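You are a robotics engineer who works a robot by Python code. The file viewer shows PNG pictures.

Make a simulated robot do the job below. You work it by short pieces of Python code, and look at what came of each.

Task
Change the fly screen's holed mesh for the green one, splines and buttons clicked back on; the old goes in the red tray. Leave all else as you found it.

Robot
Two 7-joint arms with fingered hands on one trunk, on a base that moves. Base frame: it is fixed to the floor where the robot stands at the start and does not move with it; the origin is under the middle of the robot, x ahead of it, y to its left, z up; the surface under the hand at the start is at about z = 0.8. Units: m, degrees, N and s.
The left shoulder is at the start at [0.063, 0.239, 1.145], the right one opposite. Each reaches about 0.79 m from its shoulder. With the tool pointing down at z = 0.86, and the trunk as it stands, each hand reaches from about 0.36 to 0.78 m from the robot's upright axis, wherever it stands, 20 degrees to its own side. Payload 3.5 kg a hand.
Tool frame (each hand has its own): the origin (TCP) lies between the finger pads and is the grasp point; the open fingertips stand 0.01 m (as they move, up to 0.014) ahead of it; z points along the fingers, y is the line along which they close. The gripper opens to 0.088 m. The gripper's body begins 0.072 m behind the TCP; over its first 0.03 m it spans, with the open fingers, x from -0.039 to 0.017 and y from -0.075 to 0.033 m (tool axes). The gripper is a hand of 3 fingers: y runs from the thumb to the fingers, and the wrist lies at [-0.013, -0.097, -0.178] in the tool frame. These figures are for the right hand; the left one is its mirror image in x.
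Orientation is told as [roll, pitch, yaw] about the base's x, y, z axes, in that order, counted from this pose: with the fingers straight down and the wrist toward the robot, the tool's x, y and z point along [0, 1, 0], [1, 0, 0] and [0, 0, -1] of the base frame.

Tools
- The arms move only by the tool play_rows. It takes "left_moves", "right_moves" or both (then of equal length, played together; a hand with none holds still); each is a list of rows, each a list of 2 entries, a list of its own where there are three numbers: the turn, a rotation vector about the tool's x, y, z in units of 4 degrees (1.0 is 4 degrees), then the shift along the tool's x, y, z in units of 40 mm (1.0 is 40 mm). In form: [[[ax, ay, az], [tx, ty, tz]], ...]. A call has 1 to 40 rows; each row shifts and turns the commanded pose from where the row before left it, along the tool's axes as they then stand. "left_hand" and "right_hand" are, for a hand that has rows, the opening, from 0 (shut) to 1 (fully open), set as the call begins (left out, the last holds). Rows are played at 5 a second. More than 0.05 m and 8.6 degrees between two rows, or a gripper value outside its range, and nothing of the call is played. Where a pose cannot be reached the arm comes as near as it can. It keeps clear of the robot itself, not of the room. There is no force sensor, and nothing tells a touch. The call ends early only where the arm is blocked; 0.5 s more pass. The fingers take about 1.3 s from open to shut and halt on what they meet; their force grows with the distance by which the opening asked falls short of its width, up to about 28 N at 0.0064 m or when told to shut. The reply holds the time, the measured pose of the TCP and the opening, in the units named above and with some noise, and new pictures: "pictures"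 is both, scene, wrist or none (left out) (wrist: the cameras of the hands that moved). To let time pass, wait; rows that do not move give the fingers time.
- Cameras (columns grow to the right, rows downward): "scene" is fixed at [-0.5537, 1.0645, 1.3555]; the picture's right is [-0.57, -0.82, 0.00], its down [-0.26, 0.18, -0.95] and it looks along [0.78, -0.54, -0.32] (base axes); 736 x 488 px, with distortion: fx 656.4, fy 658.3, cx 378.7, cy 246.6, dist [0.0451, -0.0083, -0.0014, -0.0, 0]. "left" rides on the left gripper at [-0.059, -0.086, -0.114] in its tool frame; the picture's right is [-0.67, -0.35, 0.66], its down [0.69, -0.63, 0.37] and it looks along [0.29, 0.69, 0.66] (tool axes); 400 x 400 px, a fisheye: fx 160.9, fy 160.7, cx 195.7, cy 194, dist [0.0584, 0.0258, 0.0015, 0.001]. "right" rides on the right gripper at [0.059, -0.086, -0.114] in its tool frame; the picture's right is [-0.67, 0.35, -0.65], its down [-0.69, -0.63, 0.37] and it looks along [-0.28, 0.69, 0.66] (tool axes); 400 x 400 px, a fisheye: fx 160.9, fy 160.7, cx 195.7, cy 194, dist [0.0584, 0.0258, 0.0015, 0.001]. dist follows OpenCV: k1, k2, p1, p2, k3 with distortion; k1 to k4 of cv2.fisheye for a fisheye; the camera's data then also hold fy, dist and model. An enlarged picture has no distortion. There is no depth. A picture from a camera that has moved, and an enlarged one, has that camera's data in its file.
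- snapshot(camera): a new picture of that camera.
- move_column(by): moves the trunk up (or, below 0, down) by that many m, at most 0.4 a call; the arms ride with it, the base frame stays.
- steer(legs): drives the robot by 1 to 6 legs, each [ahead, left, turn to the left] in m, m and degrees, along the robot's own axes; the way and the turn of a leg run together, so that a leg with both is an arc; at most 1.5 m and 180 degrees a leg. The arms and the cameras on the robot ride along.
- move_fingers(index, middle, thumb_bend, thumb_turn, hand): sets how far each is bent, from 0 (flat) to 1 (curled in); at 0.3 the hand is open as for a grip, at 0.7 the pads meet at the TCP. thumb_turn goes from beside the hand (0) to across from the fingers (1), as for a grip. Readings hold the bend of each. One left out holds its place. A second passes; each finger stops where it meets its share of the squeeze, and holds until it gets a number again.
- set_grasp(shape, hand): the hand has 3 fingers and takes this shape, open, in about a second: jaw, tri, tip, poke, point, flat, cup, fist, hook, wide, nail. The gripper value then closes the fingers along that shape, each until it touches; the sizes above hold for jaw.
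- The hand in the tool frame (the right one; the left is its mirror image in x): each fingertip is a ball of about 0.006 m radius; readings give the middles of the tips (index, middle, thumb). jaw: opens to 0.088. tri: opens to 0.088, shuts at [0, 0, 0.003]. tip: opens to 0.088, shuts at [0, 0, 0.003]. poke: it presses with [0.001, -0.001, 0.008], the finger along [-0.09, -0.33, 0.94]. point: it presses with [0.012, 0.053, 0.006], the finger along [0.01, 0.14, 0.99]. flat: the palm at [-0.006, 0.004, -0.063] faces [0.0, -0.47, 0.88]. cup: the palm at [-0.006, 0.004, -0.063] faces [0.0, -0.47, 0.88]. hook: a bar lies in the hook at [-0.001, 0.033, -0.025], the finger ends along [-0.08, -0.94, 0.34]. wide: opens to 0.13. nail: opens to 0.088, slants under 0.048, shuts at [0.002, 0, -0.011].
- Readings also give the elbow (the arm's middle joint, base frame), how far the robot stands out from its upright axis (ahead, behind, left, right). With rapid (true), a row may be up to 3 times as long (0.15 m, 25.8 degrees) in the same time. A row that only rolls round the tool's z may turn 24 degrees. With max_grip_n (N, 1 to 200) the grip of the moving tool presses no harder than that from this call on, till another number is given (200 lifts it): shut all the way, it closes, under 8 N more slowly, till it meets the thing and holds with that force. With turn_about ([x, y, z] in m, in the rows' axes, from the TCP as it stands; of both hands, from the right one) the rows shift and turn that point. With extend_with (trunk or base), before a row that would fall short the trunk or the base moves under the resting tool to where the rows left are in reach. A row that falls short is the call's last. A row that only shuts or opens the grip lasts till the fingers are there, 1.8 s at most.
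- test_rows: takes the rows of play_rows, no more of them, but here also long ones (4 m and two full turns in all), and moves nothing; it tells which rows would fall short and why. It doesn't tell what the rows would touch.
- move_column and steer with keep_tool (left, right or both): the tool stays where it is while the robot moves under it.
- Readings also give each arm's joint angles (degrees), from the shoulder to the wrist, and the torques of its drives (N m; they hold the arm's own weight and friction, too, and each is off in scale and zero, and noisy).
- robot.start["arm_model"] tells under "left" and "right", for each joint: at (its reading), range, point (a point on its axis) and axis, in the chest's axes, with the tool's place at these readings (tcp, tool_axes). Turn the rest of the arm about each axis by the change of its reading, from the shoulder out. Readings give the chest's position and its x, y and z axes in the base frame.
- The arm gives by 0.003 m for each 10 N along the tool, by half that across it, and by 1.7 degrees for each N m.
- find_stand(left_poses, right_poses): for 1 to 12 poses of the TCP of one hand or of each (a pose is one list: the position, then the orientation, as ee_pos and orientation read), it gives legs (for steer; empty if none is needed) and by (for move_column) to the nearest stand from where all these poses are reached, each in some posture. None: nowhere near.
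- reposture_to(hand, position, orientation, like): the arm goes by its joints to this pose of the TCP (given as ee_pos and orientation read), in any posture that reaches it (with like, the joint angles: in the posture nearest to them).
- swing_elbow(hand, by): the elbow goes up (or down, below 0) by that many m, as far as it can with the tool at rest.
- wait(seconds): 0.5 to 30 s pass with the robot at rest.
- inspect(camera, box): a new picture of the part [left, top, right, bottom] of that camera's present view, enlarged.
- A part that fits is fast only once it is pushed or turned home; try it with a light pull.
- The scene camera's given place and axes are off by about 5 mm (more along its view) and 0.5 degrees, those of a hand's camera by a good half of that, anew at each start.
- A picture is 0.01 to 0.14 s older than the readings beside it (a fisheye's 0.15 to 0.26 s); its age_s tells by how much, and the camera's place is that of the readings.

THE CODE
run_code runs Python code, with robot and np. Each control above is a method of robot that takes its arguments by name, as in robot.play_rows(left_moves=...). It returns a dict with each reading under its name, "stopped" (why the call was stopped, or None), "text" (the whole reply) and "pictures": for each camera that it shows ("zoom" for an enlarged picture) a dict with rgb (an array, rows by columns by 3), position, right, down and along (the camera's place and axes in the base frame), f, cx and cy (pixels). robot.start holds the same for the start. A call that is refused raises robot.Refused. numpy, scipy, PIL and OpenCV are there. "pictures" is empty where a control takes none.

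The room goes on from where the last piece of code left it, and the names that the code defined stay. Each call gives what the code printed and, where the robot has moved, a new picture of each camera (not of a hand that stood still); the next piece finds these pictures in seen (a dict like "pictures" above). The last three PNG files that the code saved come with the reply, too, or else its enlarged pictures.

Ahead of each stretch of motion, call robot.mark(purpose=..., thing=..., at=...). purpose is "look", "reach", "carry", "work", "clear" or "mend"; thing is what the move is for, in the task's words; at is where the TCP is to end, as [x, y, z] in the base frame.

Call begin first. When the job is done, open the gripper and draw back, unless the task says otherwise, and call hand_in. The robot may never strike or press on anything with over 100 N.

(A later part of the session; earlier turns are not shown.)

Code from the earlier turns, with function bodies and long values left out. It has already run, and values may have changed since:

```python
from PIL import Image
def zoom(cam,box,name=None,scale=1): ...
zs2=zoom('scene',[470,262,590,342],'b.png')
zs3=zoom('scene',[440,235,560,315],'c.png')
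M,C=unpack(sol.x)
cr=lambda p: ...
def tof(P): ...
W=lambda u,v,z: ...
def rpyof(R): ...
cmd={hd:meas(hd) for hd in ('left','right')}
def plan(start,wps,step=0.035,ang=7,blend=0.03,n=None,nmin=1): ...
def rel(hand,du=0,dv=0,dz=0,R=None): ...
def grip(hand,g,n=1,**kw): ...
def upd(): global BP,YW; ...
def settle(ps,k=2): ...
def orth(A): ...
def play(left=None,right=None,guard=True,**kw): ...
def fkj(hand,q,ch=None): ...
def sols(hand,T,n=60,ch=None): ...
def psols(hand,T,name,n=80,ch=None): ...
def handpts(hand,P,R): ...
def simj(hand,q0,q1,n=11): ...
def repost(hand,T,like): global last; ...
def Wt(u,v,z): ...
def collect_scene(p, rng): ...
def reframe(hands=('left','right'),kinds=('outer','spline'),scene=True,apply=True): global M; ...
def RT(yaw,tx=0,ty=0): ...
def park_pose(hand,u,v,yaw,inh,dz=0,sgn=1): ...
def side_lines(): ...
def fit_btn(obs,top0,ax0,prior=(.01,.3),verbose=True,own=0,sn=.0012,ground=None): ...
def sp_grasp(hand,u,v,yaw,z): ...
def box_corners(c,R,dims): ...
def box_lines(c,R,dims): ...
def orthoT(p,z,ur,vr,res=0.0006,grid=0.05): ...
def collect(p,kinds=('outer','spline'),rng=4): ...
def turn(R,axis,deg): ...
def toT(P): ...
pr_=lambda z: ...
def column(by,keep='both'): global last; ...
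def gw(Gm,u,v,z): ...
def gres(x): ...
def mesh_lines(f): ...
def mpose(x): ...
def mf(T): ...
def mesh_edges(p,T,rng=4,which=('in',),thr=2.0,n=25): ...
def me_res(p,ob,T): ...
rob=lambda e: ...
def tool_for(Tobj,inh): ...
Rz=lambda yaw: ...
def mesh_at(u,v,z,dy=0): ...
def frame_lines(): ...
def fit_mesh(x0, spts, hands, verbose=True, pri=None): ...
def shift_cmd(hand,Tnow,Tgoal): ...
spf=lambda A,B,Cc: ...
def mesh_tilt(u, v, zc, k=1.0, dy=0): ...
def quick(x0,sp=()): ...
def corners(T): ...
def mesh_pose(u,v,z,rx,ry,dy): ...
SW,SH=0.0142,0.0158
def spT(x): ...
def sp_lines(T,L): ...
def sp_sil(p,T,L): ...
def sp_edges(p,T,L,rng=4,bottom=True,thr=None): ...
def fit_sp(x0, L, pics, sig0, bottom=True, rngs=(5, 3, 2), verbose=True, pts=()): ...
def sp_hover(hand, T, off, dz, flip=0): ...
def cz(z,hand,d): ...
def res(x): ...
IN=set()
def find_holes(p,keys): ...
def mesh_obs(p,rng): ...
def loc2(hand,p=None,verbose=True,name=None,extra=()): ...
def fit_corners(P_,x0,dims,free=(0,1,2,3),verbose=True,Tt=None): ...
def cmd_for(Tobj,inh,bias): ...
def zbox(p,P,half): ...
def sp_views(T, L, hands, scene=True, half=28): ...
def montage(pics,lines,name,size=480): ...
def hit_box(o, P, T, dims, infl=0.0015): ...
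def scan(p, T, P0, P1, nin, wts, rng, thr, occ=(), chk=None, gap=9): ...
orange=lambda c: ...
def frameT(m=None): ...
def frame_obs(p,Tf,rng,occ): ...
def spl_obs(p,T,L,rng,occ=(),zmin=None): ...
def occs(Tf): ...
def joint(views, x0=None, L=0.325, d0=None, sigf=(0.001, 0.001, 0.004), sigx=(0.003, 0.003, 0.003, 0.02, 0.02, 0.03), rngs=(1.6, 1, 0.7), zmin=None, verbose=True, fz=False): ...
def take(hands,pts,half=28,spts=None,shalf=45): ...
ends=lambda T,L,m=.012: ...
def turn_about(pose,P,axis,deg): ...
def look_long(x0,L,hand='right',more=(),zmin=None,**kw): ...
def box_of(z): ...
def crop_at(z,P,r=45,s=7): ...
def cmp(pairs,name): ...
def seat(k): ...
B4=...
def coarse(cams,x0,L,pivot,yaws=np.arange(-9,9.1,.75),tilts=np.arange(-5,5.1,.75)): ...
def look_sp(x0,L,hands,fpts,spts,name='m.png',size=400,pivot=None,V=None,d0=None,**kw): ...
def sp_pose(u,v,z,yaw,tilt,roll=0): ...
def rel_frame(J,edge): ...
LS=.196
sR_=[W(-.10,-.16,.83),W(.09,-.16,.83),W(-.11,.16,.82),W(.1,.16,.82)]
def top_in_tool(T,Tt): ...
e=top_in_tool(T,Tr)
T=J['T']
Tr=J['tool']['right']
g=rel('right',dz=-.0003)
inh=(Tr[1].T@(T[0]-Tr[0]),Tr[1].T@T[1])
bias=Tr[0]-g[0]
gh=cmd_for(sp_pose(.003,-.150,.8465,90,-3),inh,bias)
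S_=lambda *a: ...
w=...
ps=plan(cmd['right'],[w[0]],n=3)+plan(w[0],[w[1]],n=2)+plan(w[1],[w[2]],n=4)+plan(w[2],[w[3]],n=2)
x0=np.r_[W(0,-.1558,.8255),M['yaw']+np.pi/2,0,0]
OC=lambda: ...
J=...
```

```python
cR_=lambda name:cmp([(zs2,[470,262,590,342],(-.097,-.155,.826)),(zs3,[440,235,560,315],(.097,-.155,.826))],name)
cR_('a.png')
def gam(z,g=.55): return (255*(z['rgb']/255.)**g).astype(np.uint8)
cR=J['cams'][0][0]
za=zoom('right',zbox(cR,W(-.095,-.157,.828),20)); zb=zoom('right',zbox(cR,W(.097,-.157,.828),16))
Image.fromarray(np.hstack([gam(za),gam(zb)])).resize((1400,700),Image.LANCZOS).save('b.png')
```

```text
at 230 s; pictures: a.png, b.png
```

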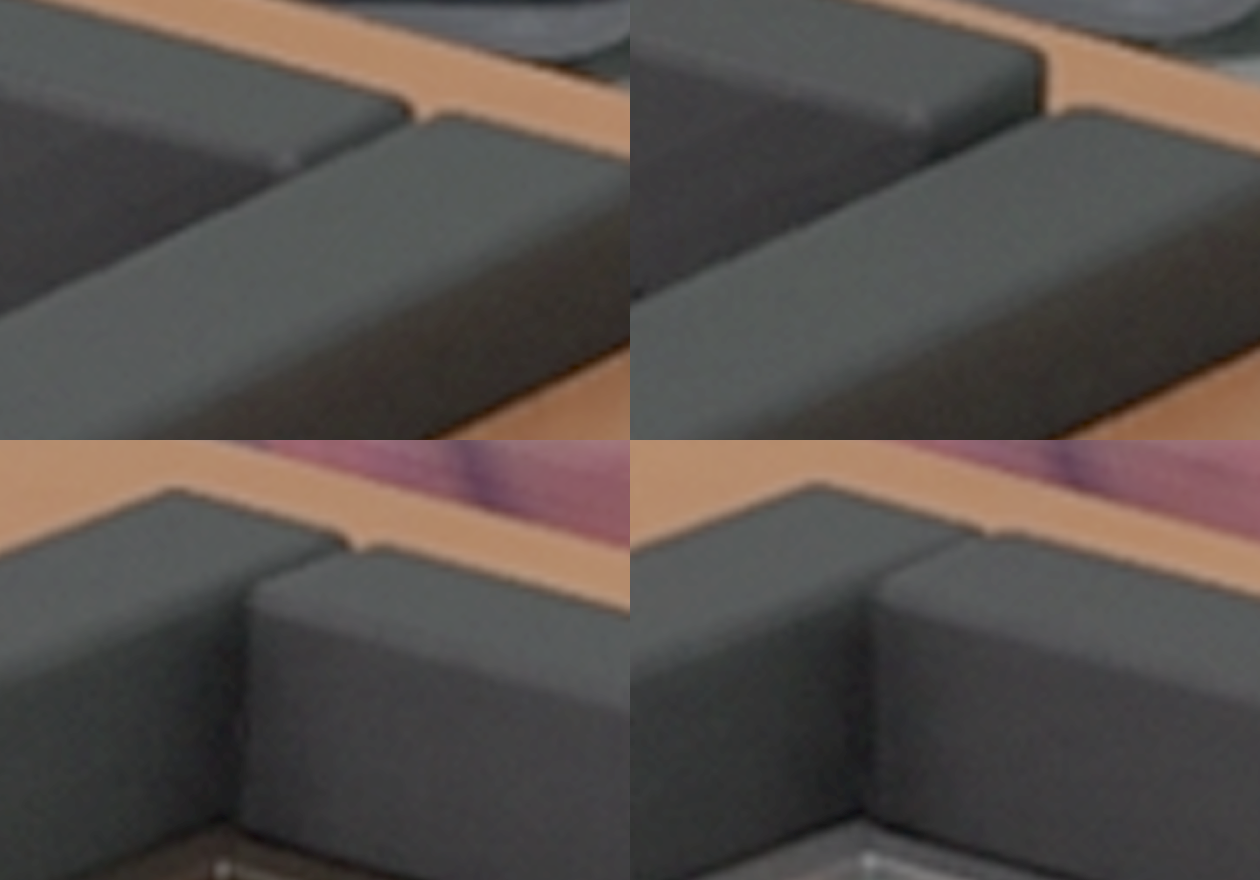

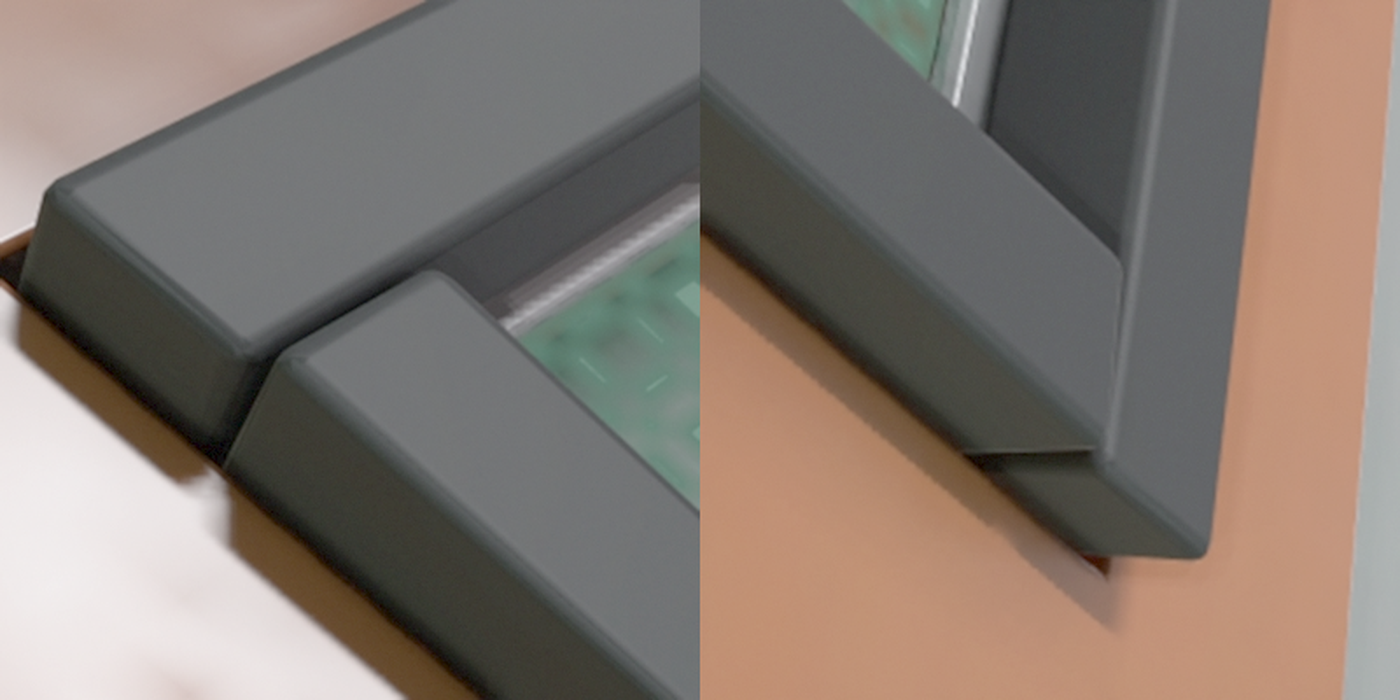

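```python
robot.mark(purpose='work',thing='right short spline, pressed home',at=[float(v) for v in W(-.001,-.1545,.829)])
z_in=cmd['right'][0][2]
ev_=W(0,1,0)-W(0,0,0); eu_=W(1,0,0)-W(0,0,0)
g=turn_about(rel('right',du=-.0003,dz=-.007),cmd['right'][0],ev_,-.6)
play(right=settle(plan(cmd['right'],[g],n=4),2))
cR_('a.png')
```

```text
right uvz [-0.0007 -0.1555  0.83  ] rpy [-0.9, 1.2, 99.0] err_mm [-1.   0.3  3.8] rot [ 0.1  0.1 -0. ] w 0.0089 
  tips [[0.0052, 0.0096, 0.0039], [-0.0085, 0.0105, 0.0036], [0.0008, -0.0135, 0.0018]] 
  q [116.7, 31.4, -143.1, 93.8, -141.7, -29.6, -117.1] tq [9.63, 1.07, 0.85, -1.64, -0.16, 0.54, -0.03] elb [0.3617, -0.2536, 1.2518]
t 231.8 stopped None chest [0.0142, -0.0143, 1.1488]
at 232 s; pictures: scene, right, a.png
```

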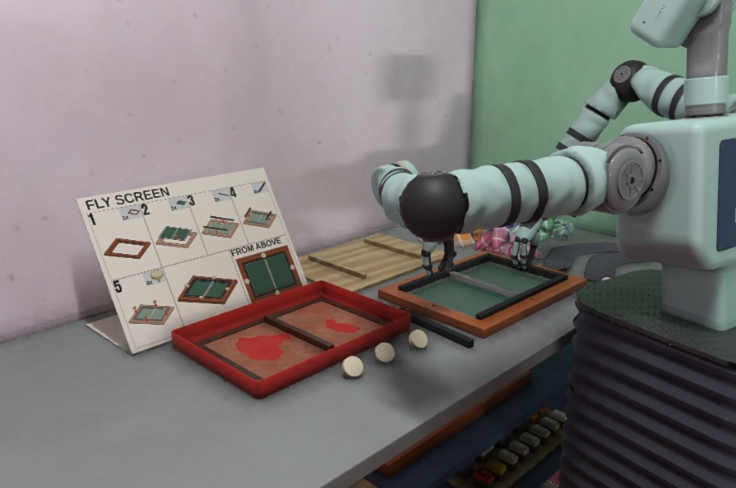

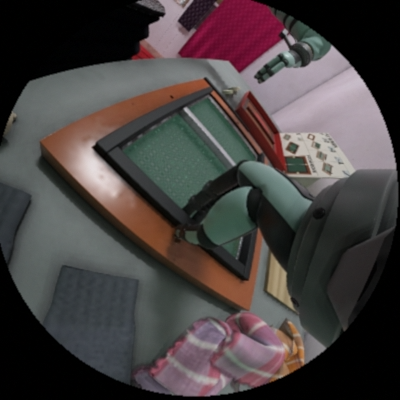

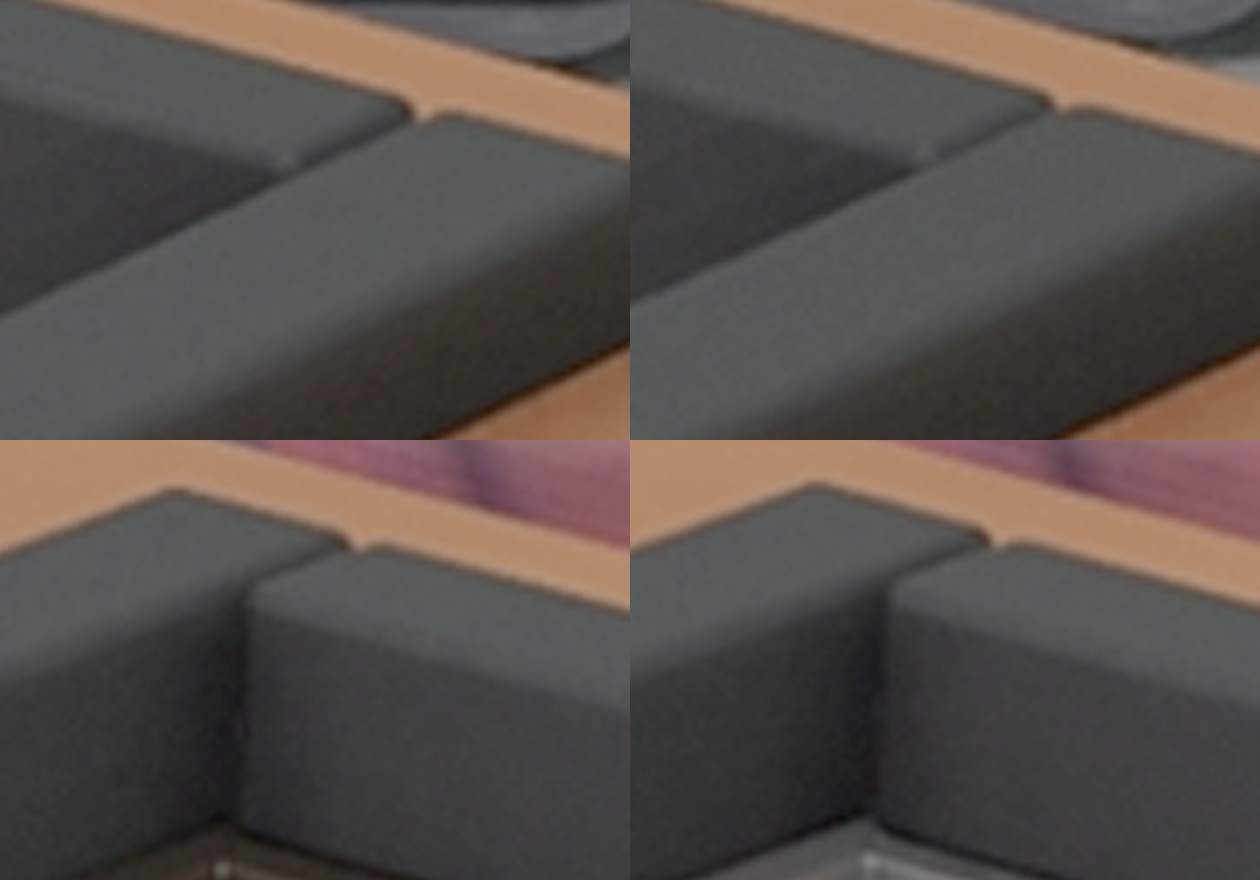

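```python
robot.mark(purpose='work',thing='right short spline, light pull to check',at=[float(v) for v in W(-.001,-.1545,.834)])
g=rel('right',dz=.007+.0022)
play(right=settle(plan(cmd['right'],[g],n=4),2))
IN.add('R')
V=take(['left'],[],spts=sR_); Jf=joint(V,None,d0={'left':J['d']['left']},fz=True,rngs=(2.5,1.5,1))
TFz=Jf['TF']; print('right edge lift mm',((TFz[0]+TFz[1]@[0,-M['B'],M['z1']])[2]-M['z1'])*1000)
cR_('a.png')
```

```text
right uvz [-0.0016 -0.1562  0.8349] rpy [-0.8, 1.1, 99.0] err_mm [-1.8 -0.5 -0.5] rot [ 0.2  0.2 -0. ] w 0.0089 
  tips [[0.0052, 0.0096, 0.0039], [-0.0085, 0.0105, 0.0036], [-0.0004, -0.0142, 0.0032]] 
  q [117.5, 31.9, -143.1, 94.5, -141.7, -29.8, -116.9] tq [14.66, 3.07, 3.34, -2.91, 0.19, -0.09, 0.14] elb [0.3601, -0.2536, 1.2552]
t 233.5 stopped None chest [0.0158, -0.0133, 1.1488]
frame d [-0.5   0.23 -0.05] ('lift', array([ 0.33, -0.04, -0.01])) {'left': ([-0.0539, 0.2295, 0.9265], [-0.1, -2.6, -0.7])}
right edge lift mm 0.47452376090950654
at 234 s; pictures: scene, right, a.png
```

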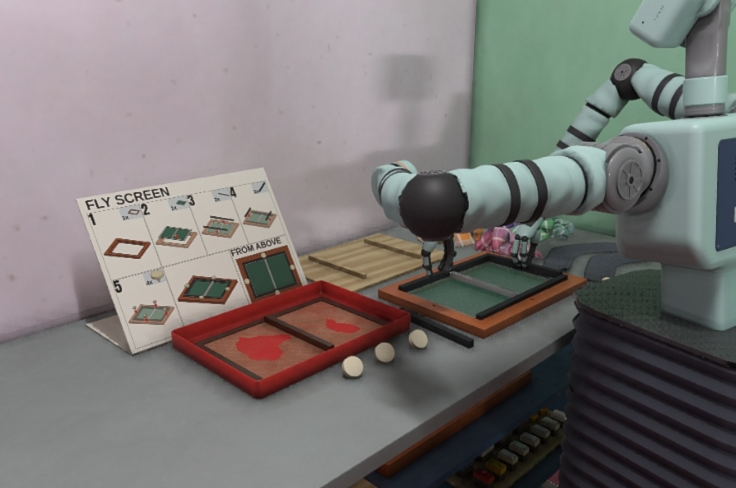

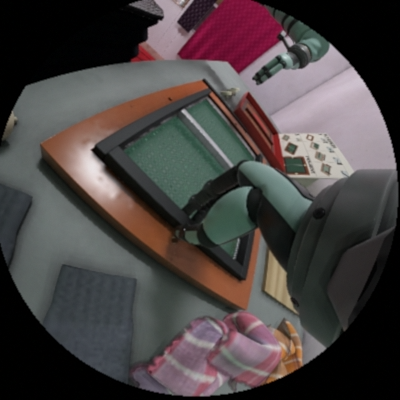

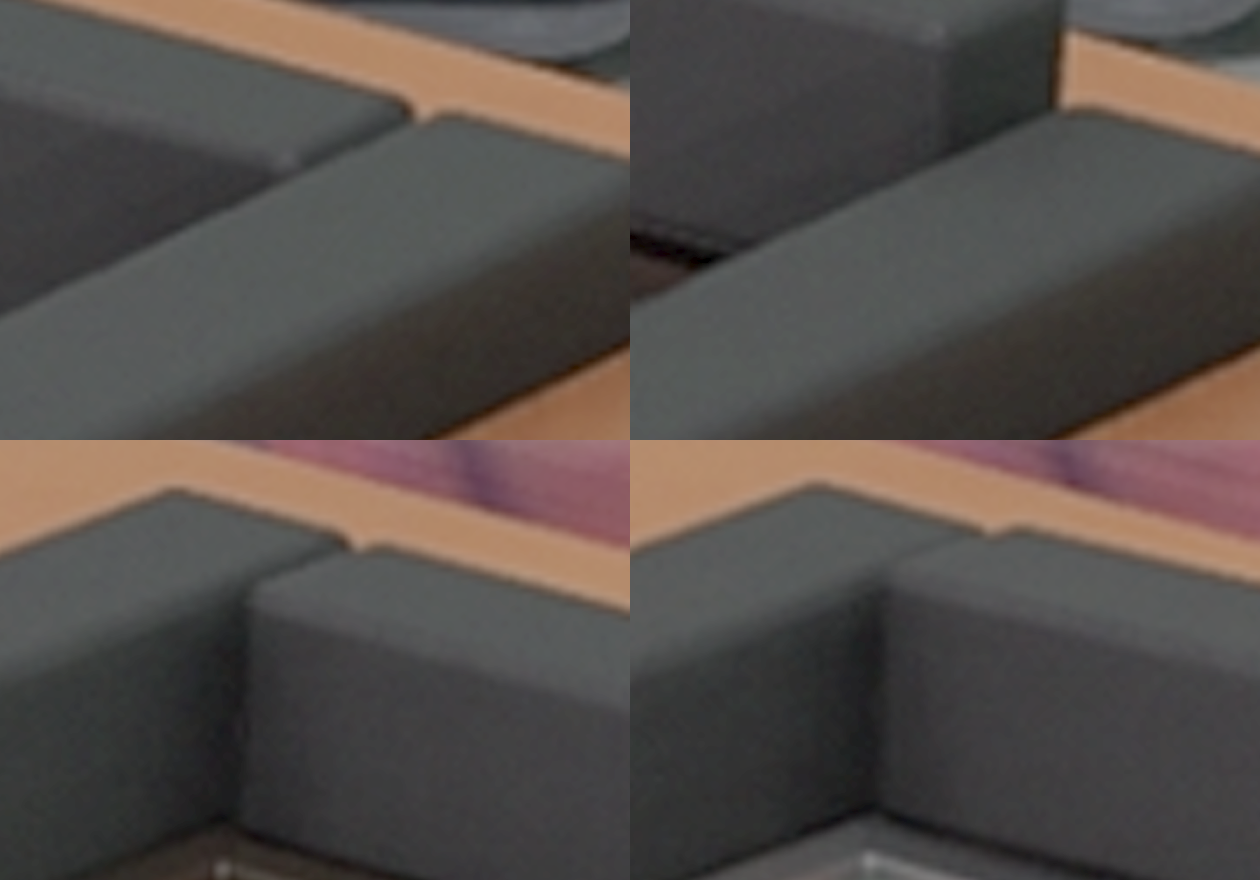

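```python
IN.discard('R')
robot.mark(purpose='work',thing='right short spline, lifted clear to press again',at=[float(v) for v in W(.002,-.150,.853)])
g1=rel('right',dv=.0015,dz=.008)
g2=turn_about(rel('right',du=.0035,dv=.003,dz=.0185),cmd['right'][0]+[0,0,.012],ev_,-3.2)
ps=plan(cmd['right'],[g1],n=2)+plan(g1,[g2],n=4)
play(right=settle(ps,3))
x0=np.r_[W(.003,-.153,.8455),M['yaw']+np.pi/2,np.radians(-1.7),0]
J=look_sp(x0,LS,['right','left'],[],sR_,d0=J['d'],pivot=W(.003,-.153,.8455),rngs=(2.5,1.5,1,.8),sigx=(.004,.004,.003,.04,.04,.03),size=400)
print(top_in_tool(J['T'],J['tool']['right']))
```

```text
right uvz [ 0.001  -0.1527  0.8522] rpy [-3.7, 1.4, 99.0] err_mm [-2.4 -0.  -1.9] rot [-0.2  0.4  0. ] w 0.0082 
  tips [[0.0052, 0.0096, 0.0039], [-0.0085, 0.0105, 0.0036], [-0.0004, -0.0142, 0.0032]] 
  q [120.3, 33.6, -142.3, 97.9, -142.2, -26.3, -119.0] tq [14.3, 3.5, 2.74, -3.22, 0.26, 0.04, 0.08] elb [0.3552, -0.26, 1.2728]
t 235.7 stopped None chest [0.0155, -0.0133, 1.1488]
coarse 4.8 (np.float64(6.0), np.float64(4.75))
frame d [-0.01 -0.06 -0.01]  {'left': ([-0.0542, 0.2292, 0.9262], [-0.0, -3.3, -1.1]), 'right': ([0.0, -0.1485, 0.8524], [-4.0, 3.9, -1.7])}
spline mid [ 0.0007 -0.1531  0.8461] yaw 93.08 tilt [5.9  0.61] top ends [ 0.0989 -0.1478  0.8439] [-0.0958 -0.1582  0.8641]
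[-0.0016 -0.0045 -0.0014]
at 236 s; pictures: scene, right, m.png
```

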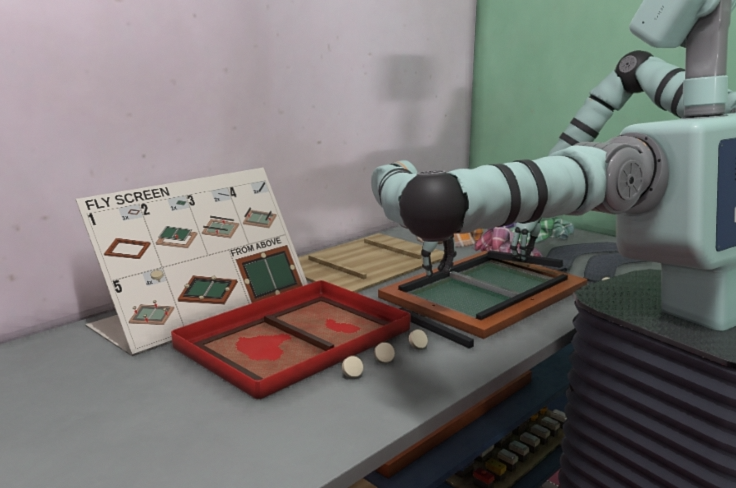

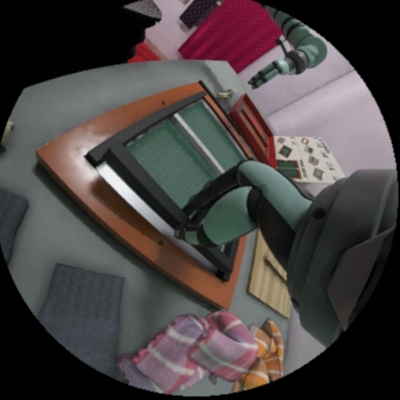

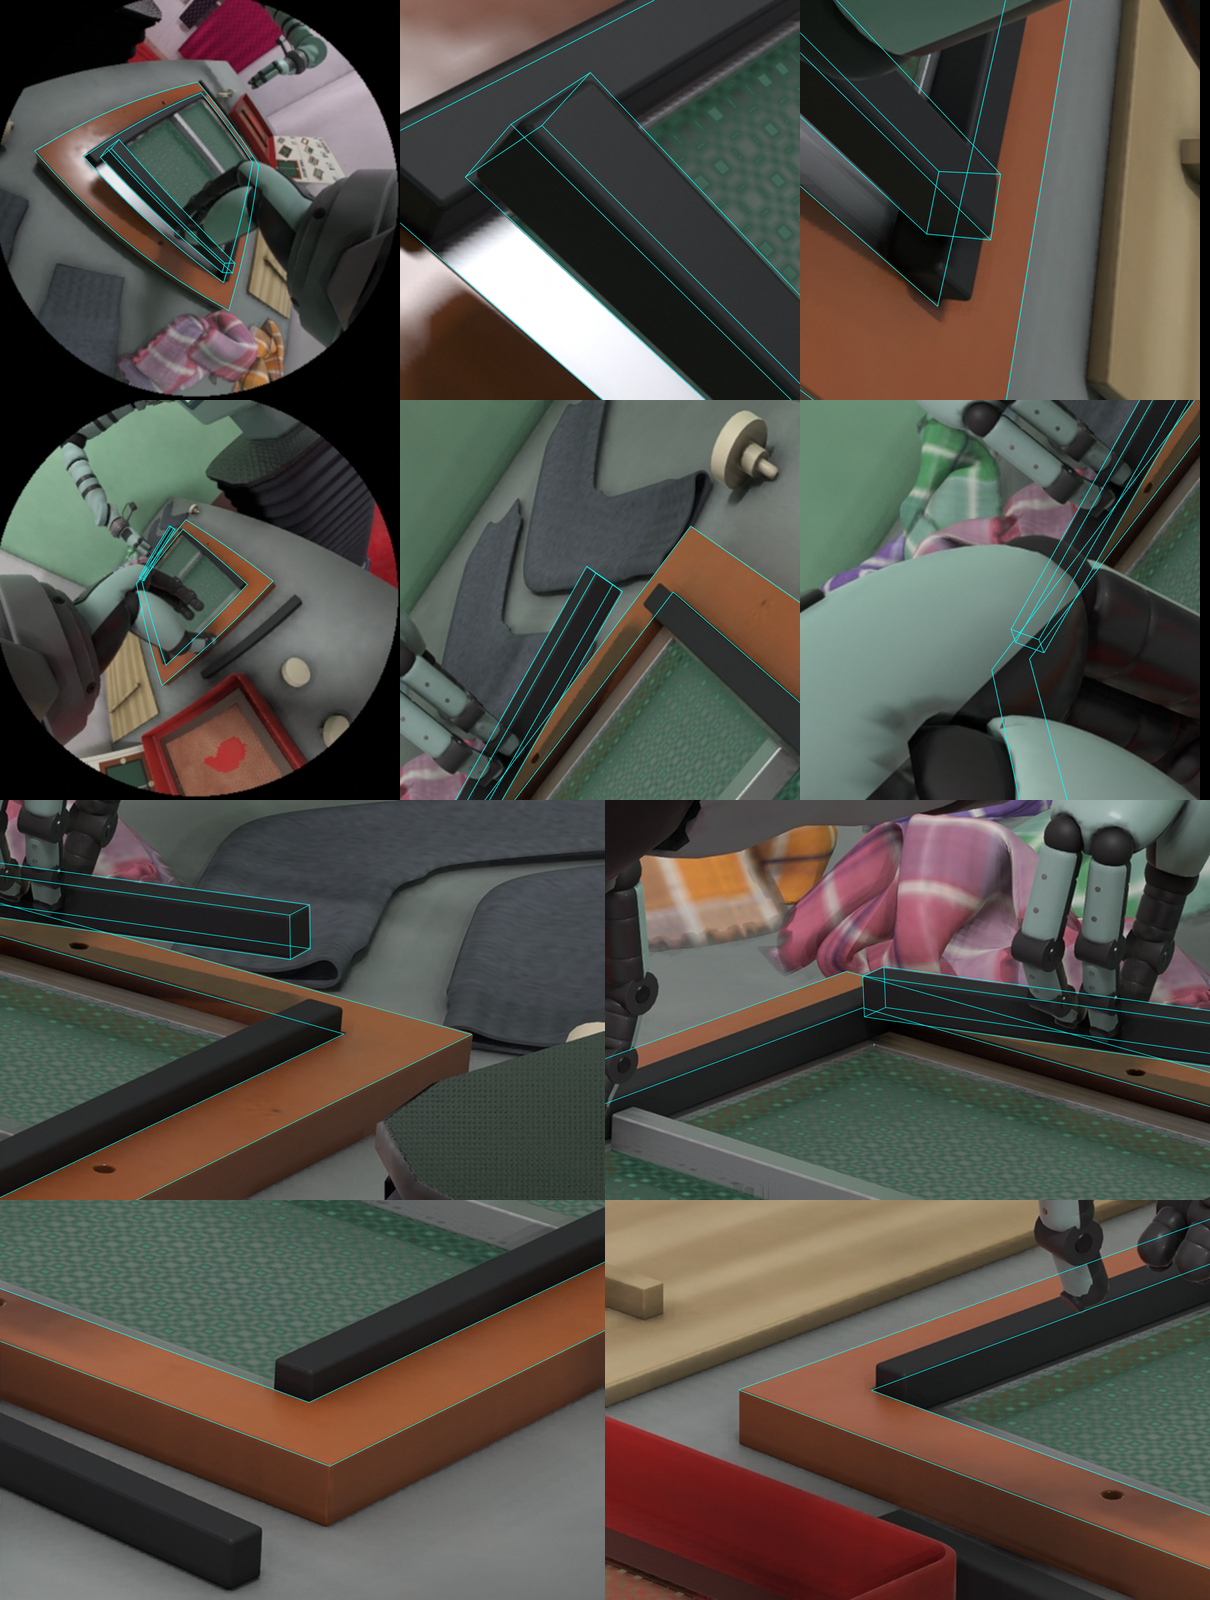

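```python
P0=cmd['right'][0].copy()
def mk(du,dv,dz,yaw,tl):
    p,R=rel('right',du=du,dv=dv,dz=dz); p,R=turn_about((p,R),p,[0,0,1],yaw); return turn_about((p,R),p+[0,0,-.003],ev_,tl)
w=[mk(0,.003,-.006,-1.5,0),mk(0,.003,-.012,-1.5,.3),mk(-.0002,.002,-.0195,-1.5,3.0),mk(-.0008,-.003,-.021,-1.2,3.3)]
ps=plan(cmd['right'],[w[0]],n=2)+plan(w[0],[w[1]],n=2)+plan(w[1],[w[2]],n=3)+plan(w[2],[w[3]],n=3)
play(right=settle(ps,2))
cR_('a.png')
cR=cr(robot.snapshot(camera='right')['pictures']['right'])
za=zoom('right',zbox(cR,W(-.095,-.157,.828),20)); zb=zoom('right',zbox(cR,W(.097,-.157,.828),16))
Image.fromarray(np.hstack([gam(za),gam(zb)])).resize((1400,700),Image.LANCZOS).save('b.png')
```

```text
right uvz [ 0.0021 -0.1554  0.832 ] rpy [-0.5, 1.4, 97.9] err_mm [-0.7  0.5 -1.1] rot [-0.1  0.3  0.1] w 0.0071 
  tips [[0.0055, 0.0085, 0.0051], [-0.0085, 0.0105, 0.0036], [-0.0004, -0.0142, 0.0032]] 
  q [117.3, 31.4, -143.3, 94.0, -141.5, -29.4, -116.1] tq [15.09, 3.23, 2.71, -2.43, 0.17, -0.11, 0.08] elb [0.3617, -0.2498, 1.2535]
t 238.6 stopped None chest [0.0158, -0.0132, 1.1488]
at 239 s; pictures: scene, right, a.png, b.png
```

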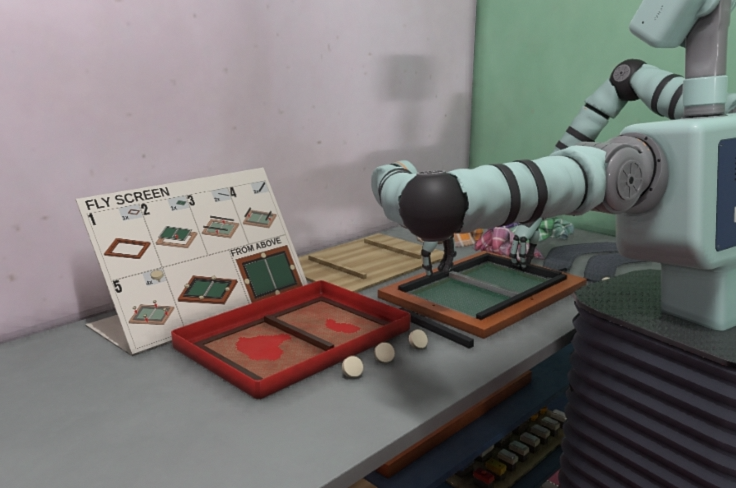

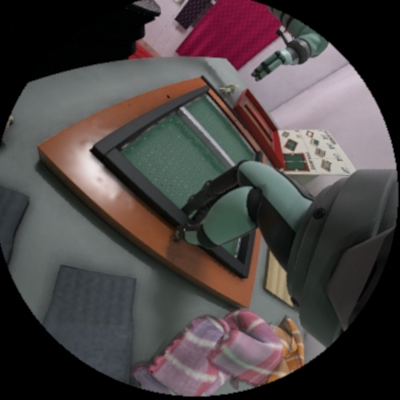

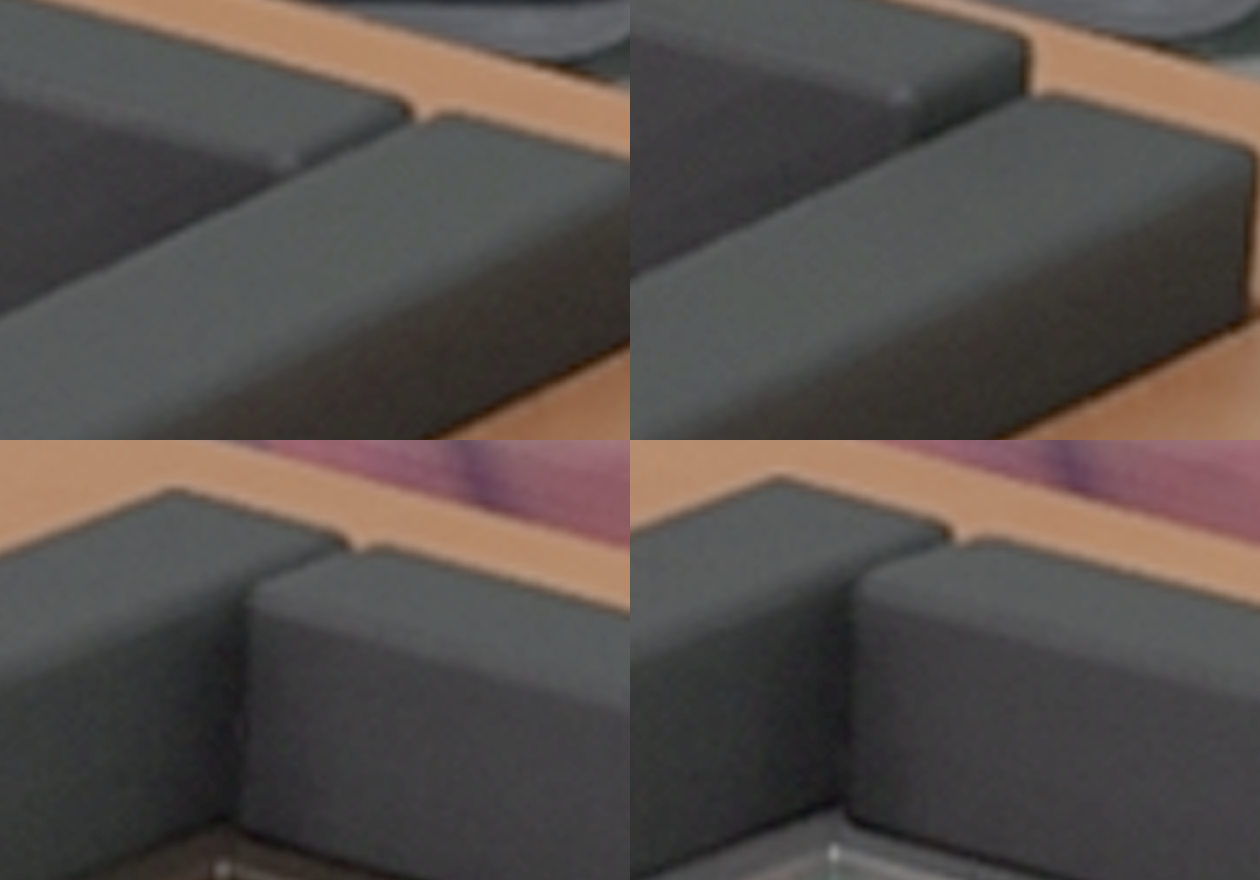

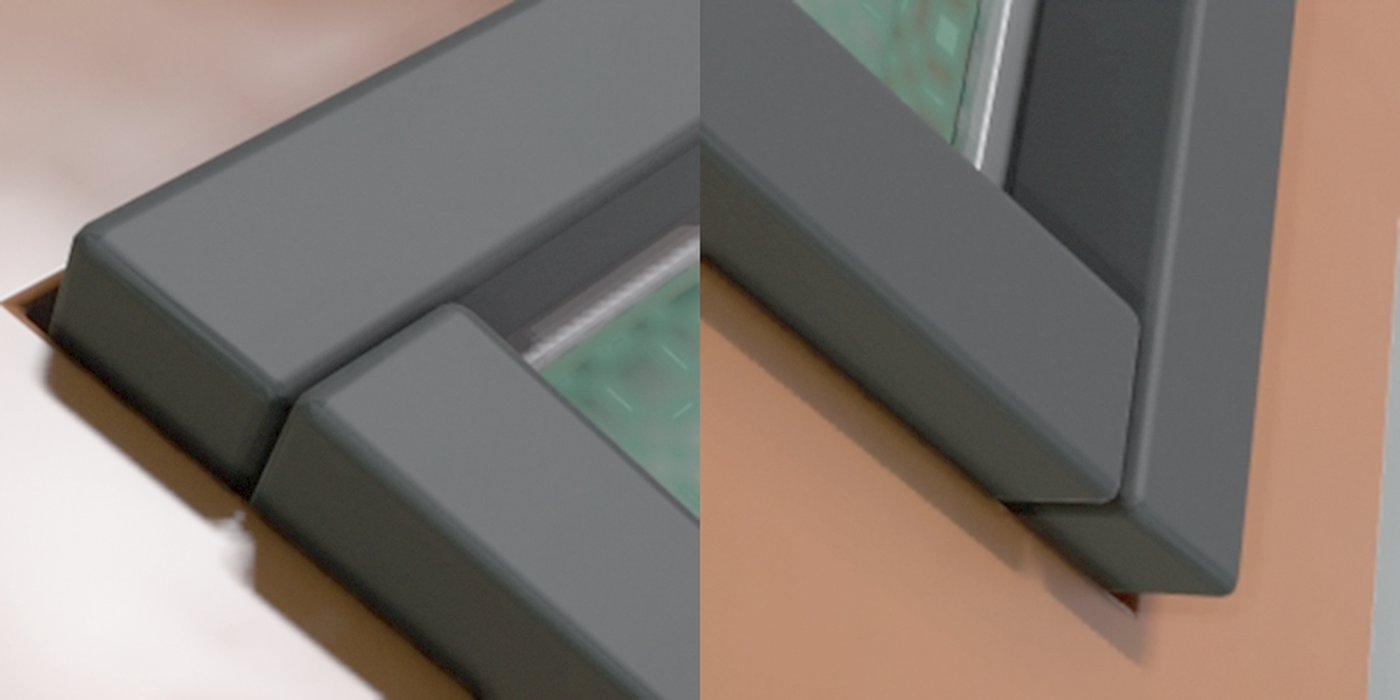

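```python
robot.mark(purpose='work',thing='right short spline, pressed home',at=[float(v) for v in W(.001,-.1545,.829)])
g=turn_about(rel('right',dz=-.0105),cmd['right'][0],ev_,-.4)
play(right=settle(plan(cmd['right'],[g],n=4),3))
V=take(['left'],[],spts=sR_); IN.add('R'); Jf=joint(V,None,d0={'left':J['d']['left']},sigf=(.003,.003,.02),rngs=(3,1.5,1)); M.update(Jf['m']); upd()
cR_('a0.png')
robot.mark(purpose='work',thing='right short spline, light pull to check',at=[float(v) for v in W(.001,-.1545,.834)])
g=rel('right',dz=.0105+.0015)
play(right=settle(plan(cmd['right'],[g],n=4),2))
V=take(['left'],[],spts=sR_); Jf=joint(V,None,d0=Jf['d'],fz=True,rngs=(2.5,1.5,1))
TFz=Jf['TF']; print('right edge lift mm',((TFz[0]+TFz[1]@[0,-M['B'],M['z1']])[2]-M['z1'])*1000)
cR_('a.png')
```

```text
right uvz [ 0.0014 -0.1562  0.8283] rpy [-1.1, 1.8, 97.8] err_mm [-1.3 -0.4  5.7] rot [-0.5  0.1 -0. ] w 0.0097 
  tips [[0.0052, 0.0092, 0.004], [-0.0085, 0.0105, 0.0036], [-0.0006, -0.0128, 0.0019]] 
  q [116.7, 31.2, -143.1, 93.6, -141.7, -28.5, -116.7] tq [6.09, -0.13, -0.41, -0.64, -0.3, 0.71, -0.01] elb [0.3639, -0.2537, 1.2537]
t 240.3 stopped None chest [0.013, -0.0135, 1.1491]
frame d [1.29 0.12 0.33]  {'left': ([-0.0551, 0.2302, 0.9264], [-1.1, -2.8, -0.9])}
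right uvz [-0.0012 -0.1551  0.8332] rpy [-1.0, 1.3, 98.0] err_mm [-1.9  0.5 -1.4] rot [0.  0.3 0.2] w 0.0073 
  tips [[0.0052, 0.0092, 0.004], [-0.0106, 0.0099, 0.0034], [0.0, -0.0137, 0.0029]] 
  q [117.3, 31.9, -142.9, 94.6, -141.6, -28.5, -116.9] tq [16.29, 3.32, 4.61, -2.85, 0.43, -0.33, 0.14] elb [0.3608, -0.2531, 1.2547]
t 242.0 stopped None chest [0.017, -0.0146, 1.1492]
frame d [-0.52  0.17  0.03] ('lift', array([ 0.51, -0.04,  0.01])) {'left': ([-0.0531, 0.2301, 0.9265], [0.3, -2.5, -0.7])}
right edge lift mm 0.6277627526969365
at 242 s; pictures: scene, a0.png, a.png
```

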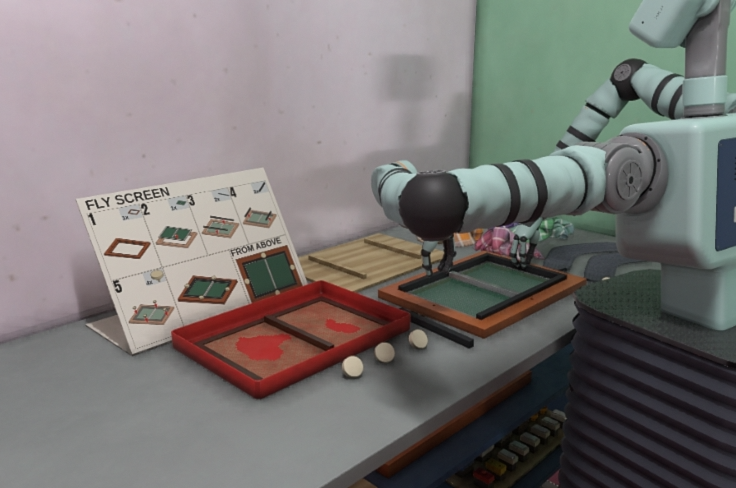

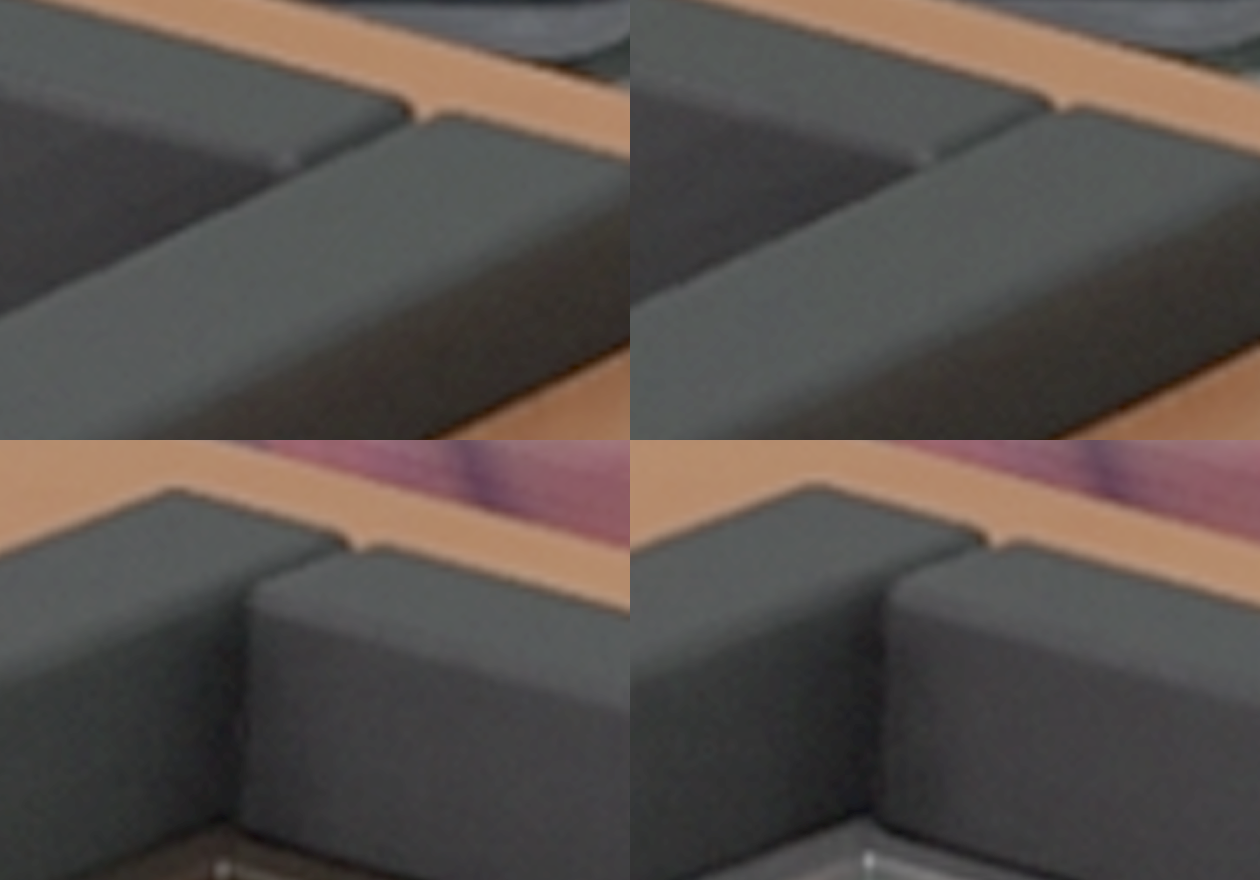

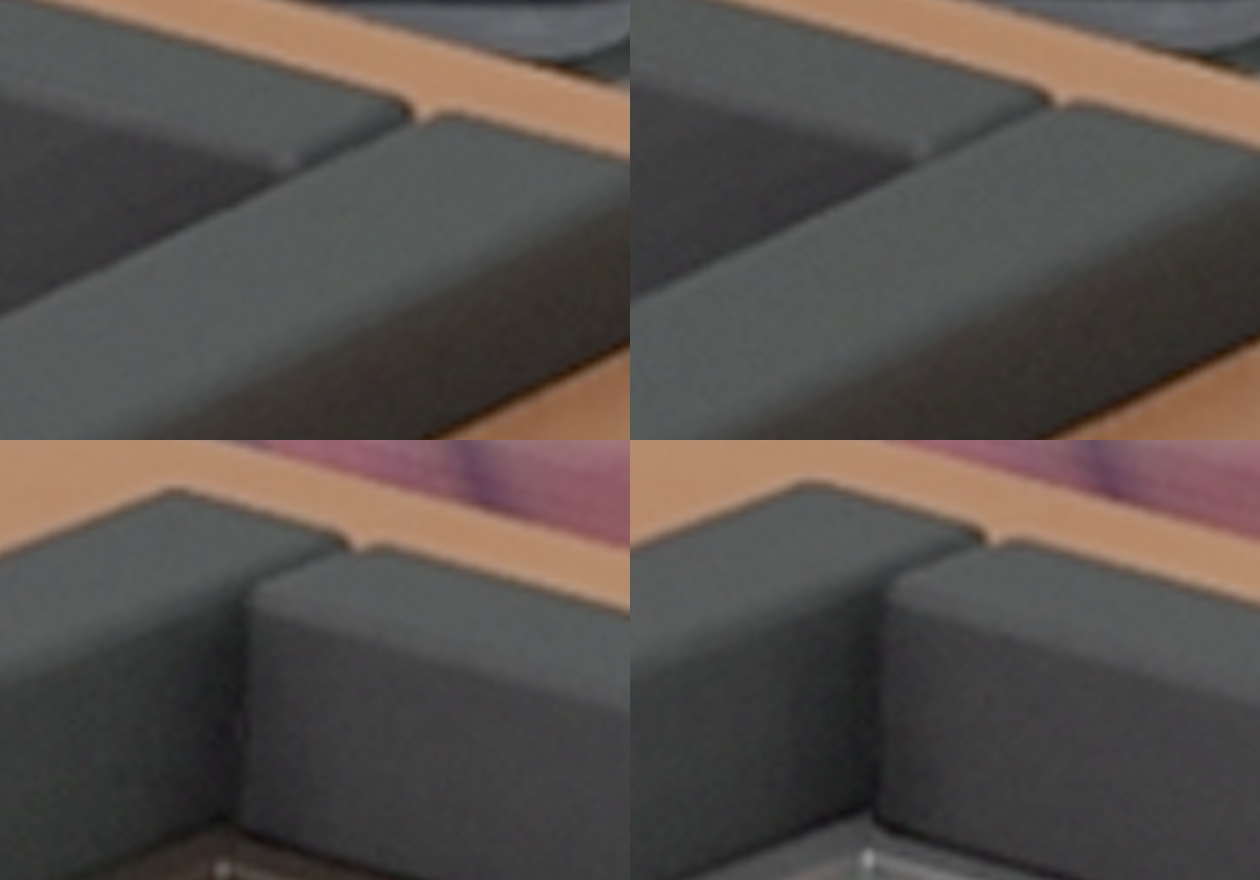

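```python
play(right=settle([rel('right',dz=.0012)],2))
V=take(['left'],[],spts=sR_); Jf=joint(V,None,d0=Jf['d'],fz=True,rngs=(2.5,1.5,1))
TFz=Jf['TF']; print('right edge lift mm',((TFz[0]+TFz[1]@[0,-M['B'],M['z1']])[2]-M['z1'])*1000)
cR_('a.png')
```

```text
right uvz [-0.0012 -0.1555  0.8369] rpy [-1.0, 1.3, 98.0] err_mm [-1.8  0.1  1.1] rot [0.  0.3 0.2] w 0.0079 
  tips [[0.0052, 0.0049, 0.0027], [-0.0101, 0.0084, 0.0024], [0.0001, -0.0083, 0.002]] 
  q [117.8, 32.0, -143.0, 94.8, -141.6, -28.9, -116.5] tq [13.16, 2.83, 1.87, -2.3, 0.02, -0.07, 0.13] elb [0.3598, -0.2541, 1.2576]
t 243.2 stopped None chest [0.0157, -0.0132, 1.1495]
frame d [-0.54  0.16  0.04] ('lift', array([ 0.5 , -0.03,  0.  ])) {'left': ([-0.054, 0.2301, 0.9264], [-0.6, -2.6, -0.8])}
right edge lift mm 0.6208400073675069
at 243 s; pictures: scene, right, a.png
```

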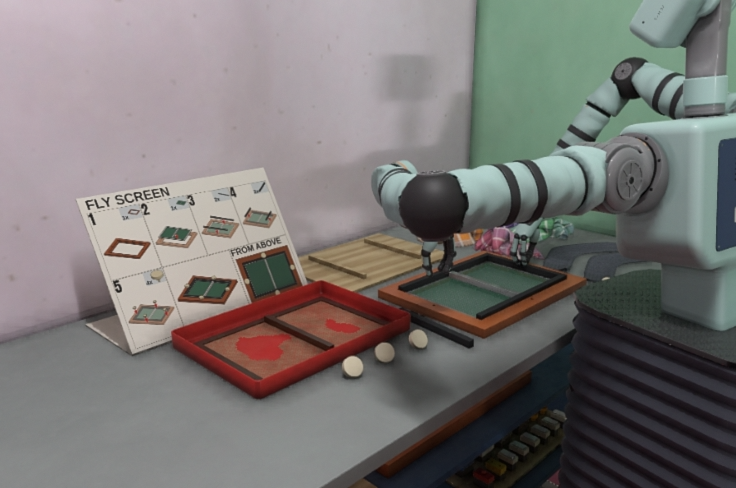

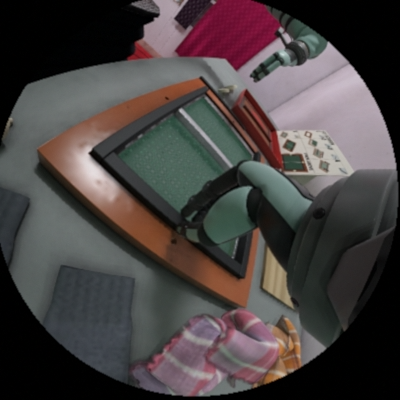

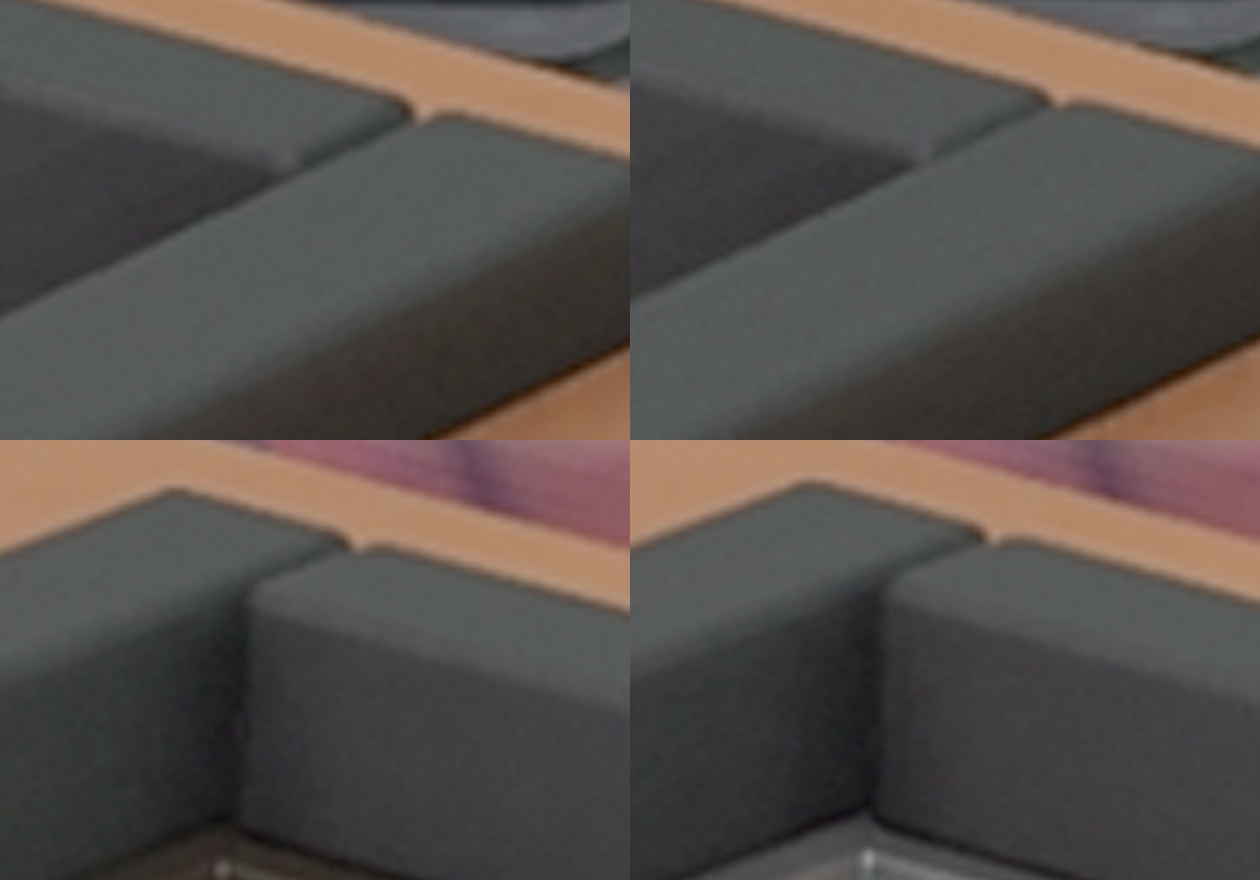

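```python
Jf=joint(V,None,d0=Jf['d'],sigf=(.003,.003,.02),rngs=(2,1.5,1)); M.update(Jf['m']); upd()
cL=Jf['cams'][0][0]; dL=Jf['d']['left']
Image.fromarray(np.hstack([B4['z']['rgb'],B4['zl']['rgb']])).resize((1600,800),Image.LANCZOS).save('a.png')
print(toT(B4['z']['position']))
```

```text
frame d [ 0.28 -0.46  0.08]  {'left': ([-0.054, 0.2302, 0.9262], [0.0, -3.2, -1.1])}
[-0.2649  0.0576  0.9616]
at 243 s; pictures: a.png
```

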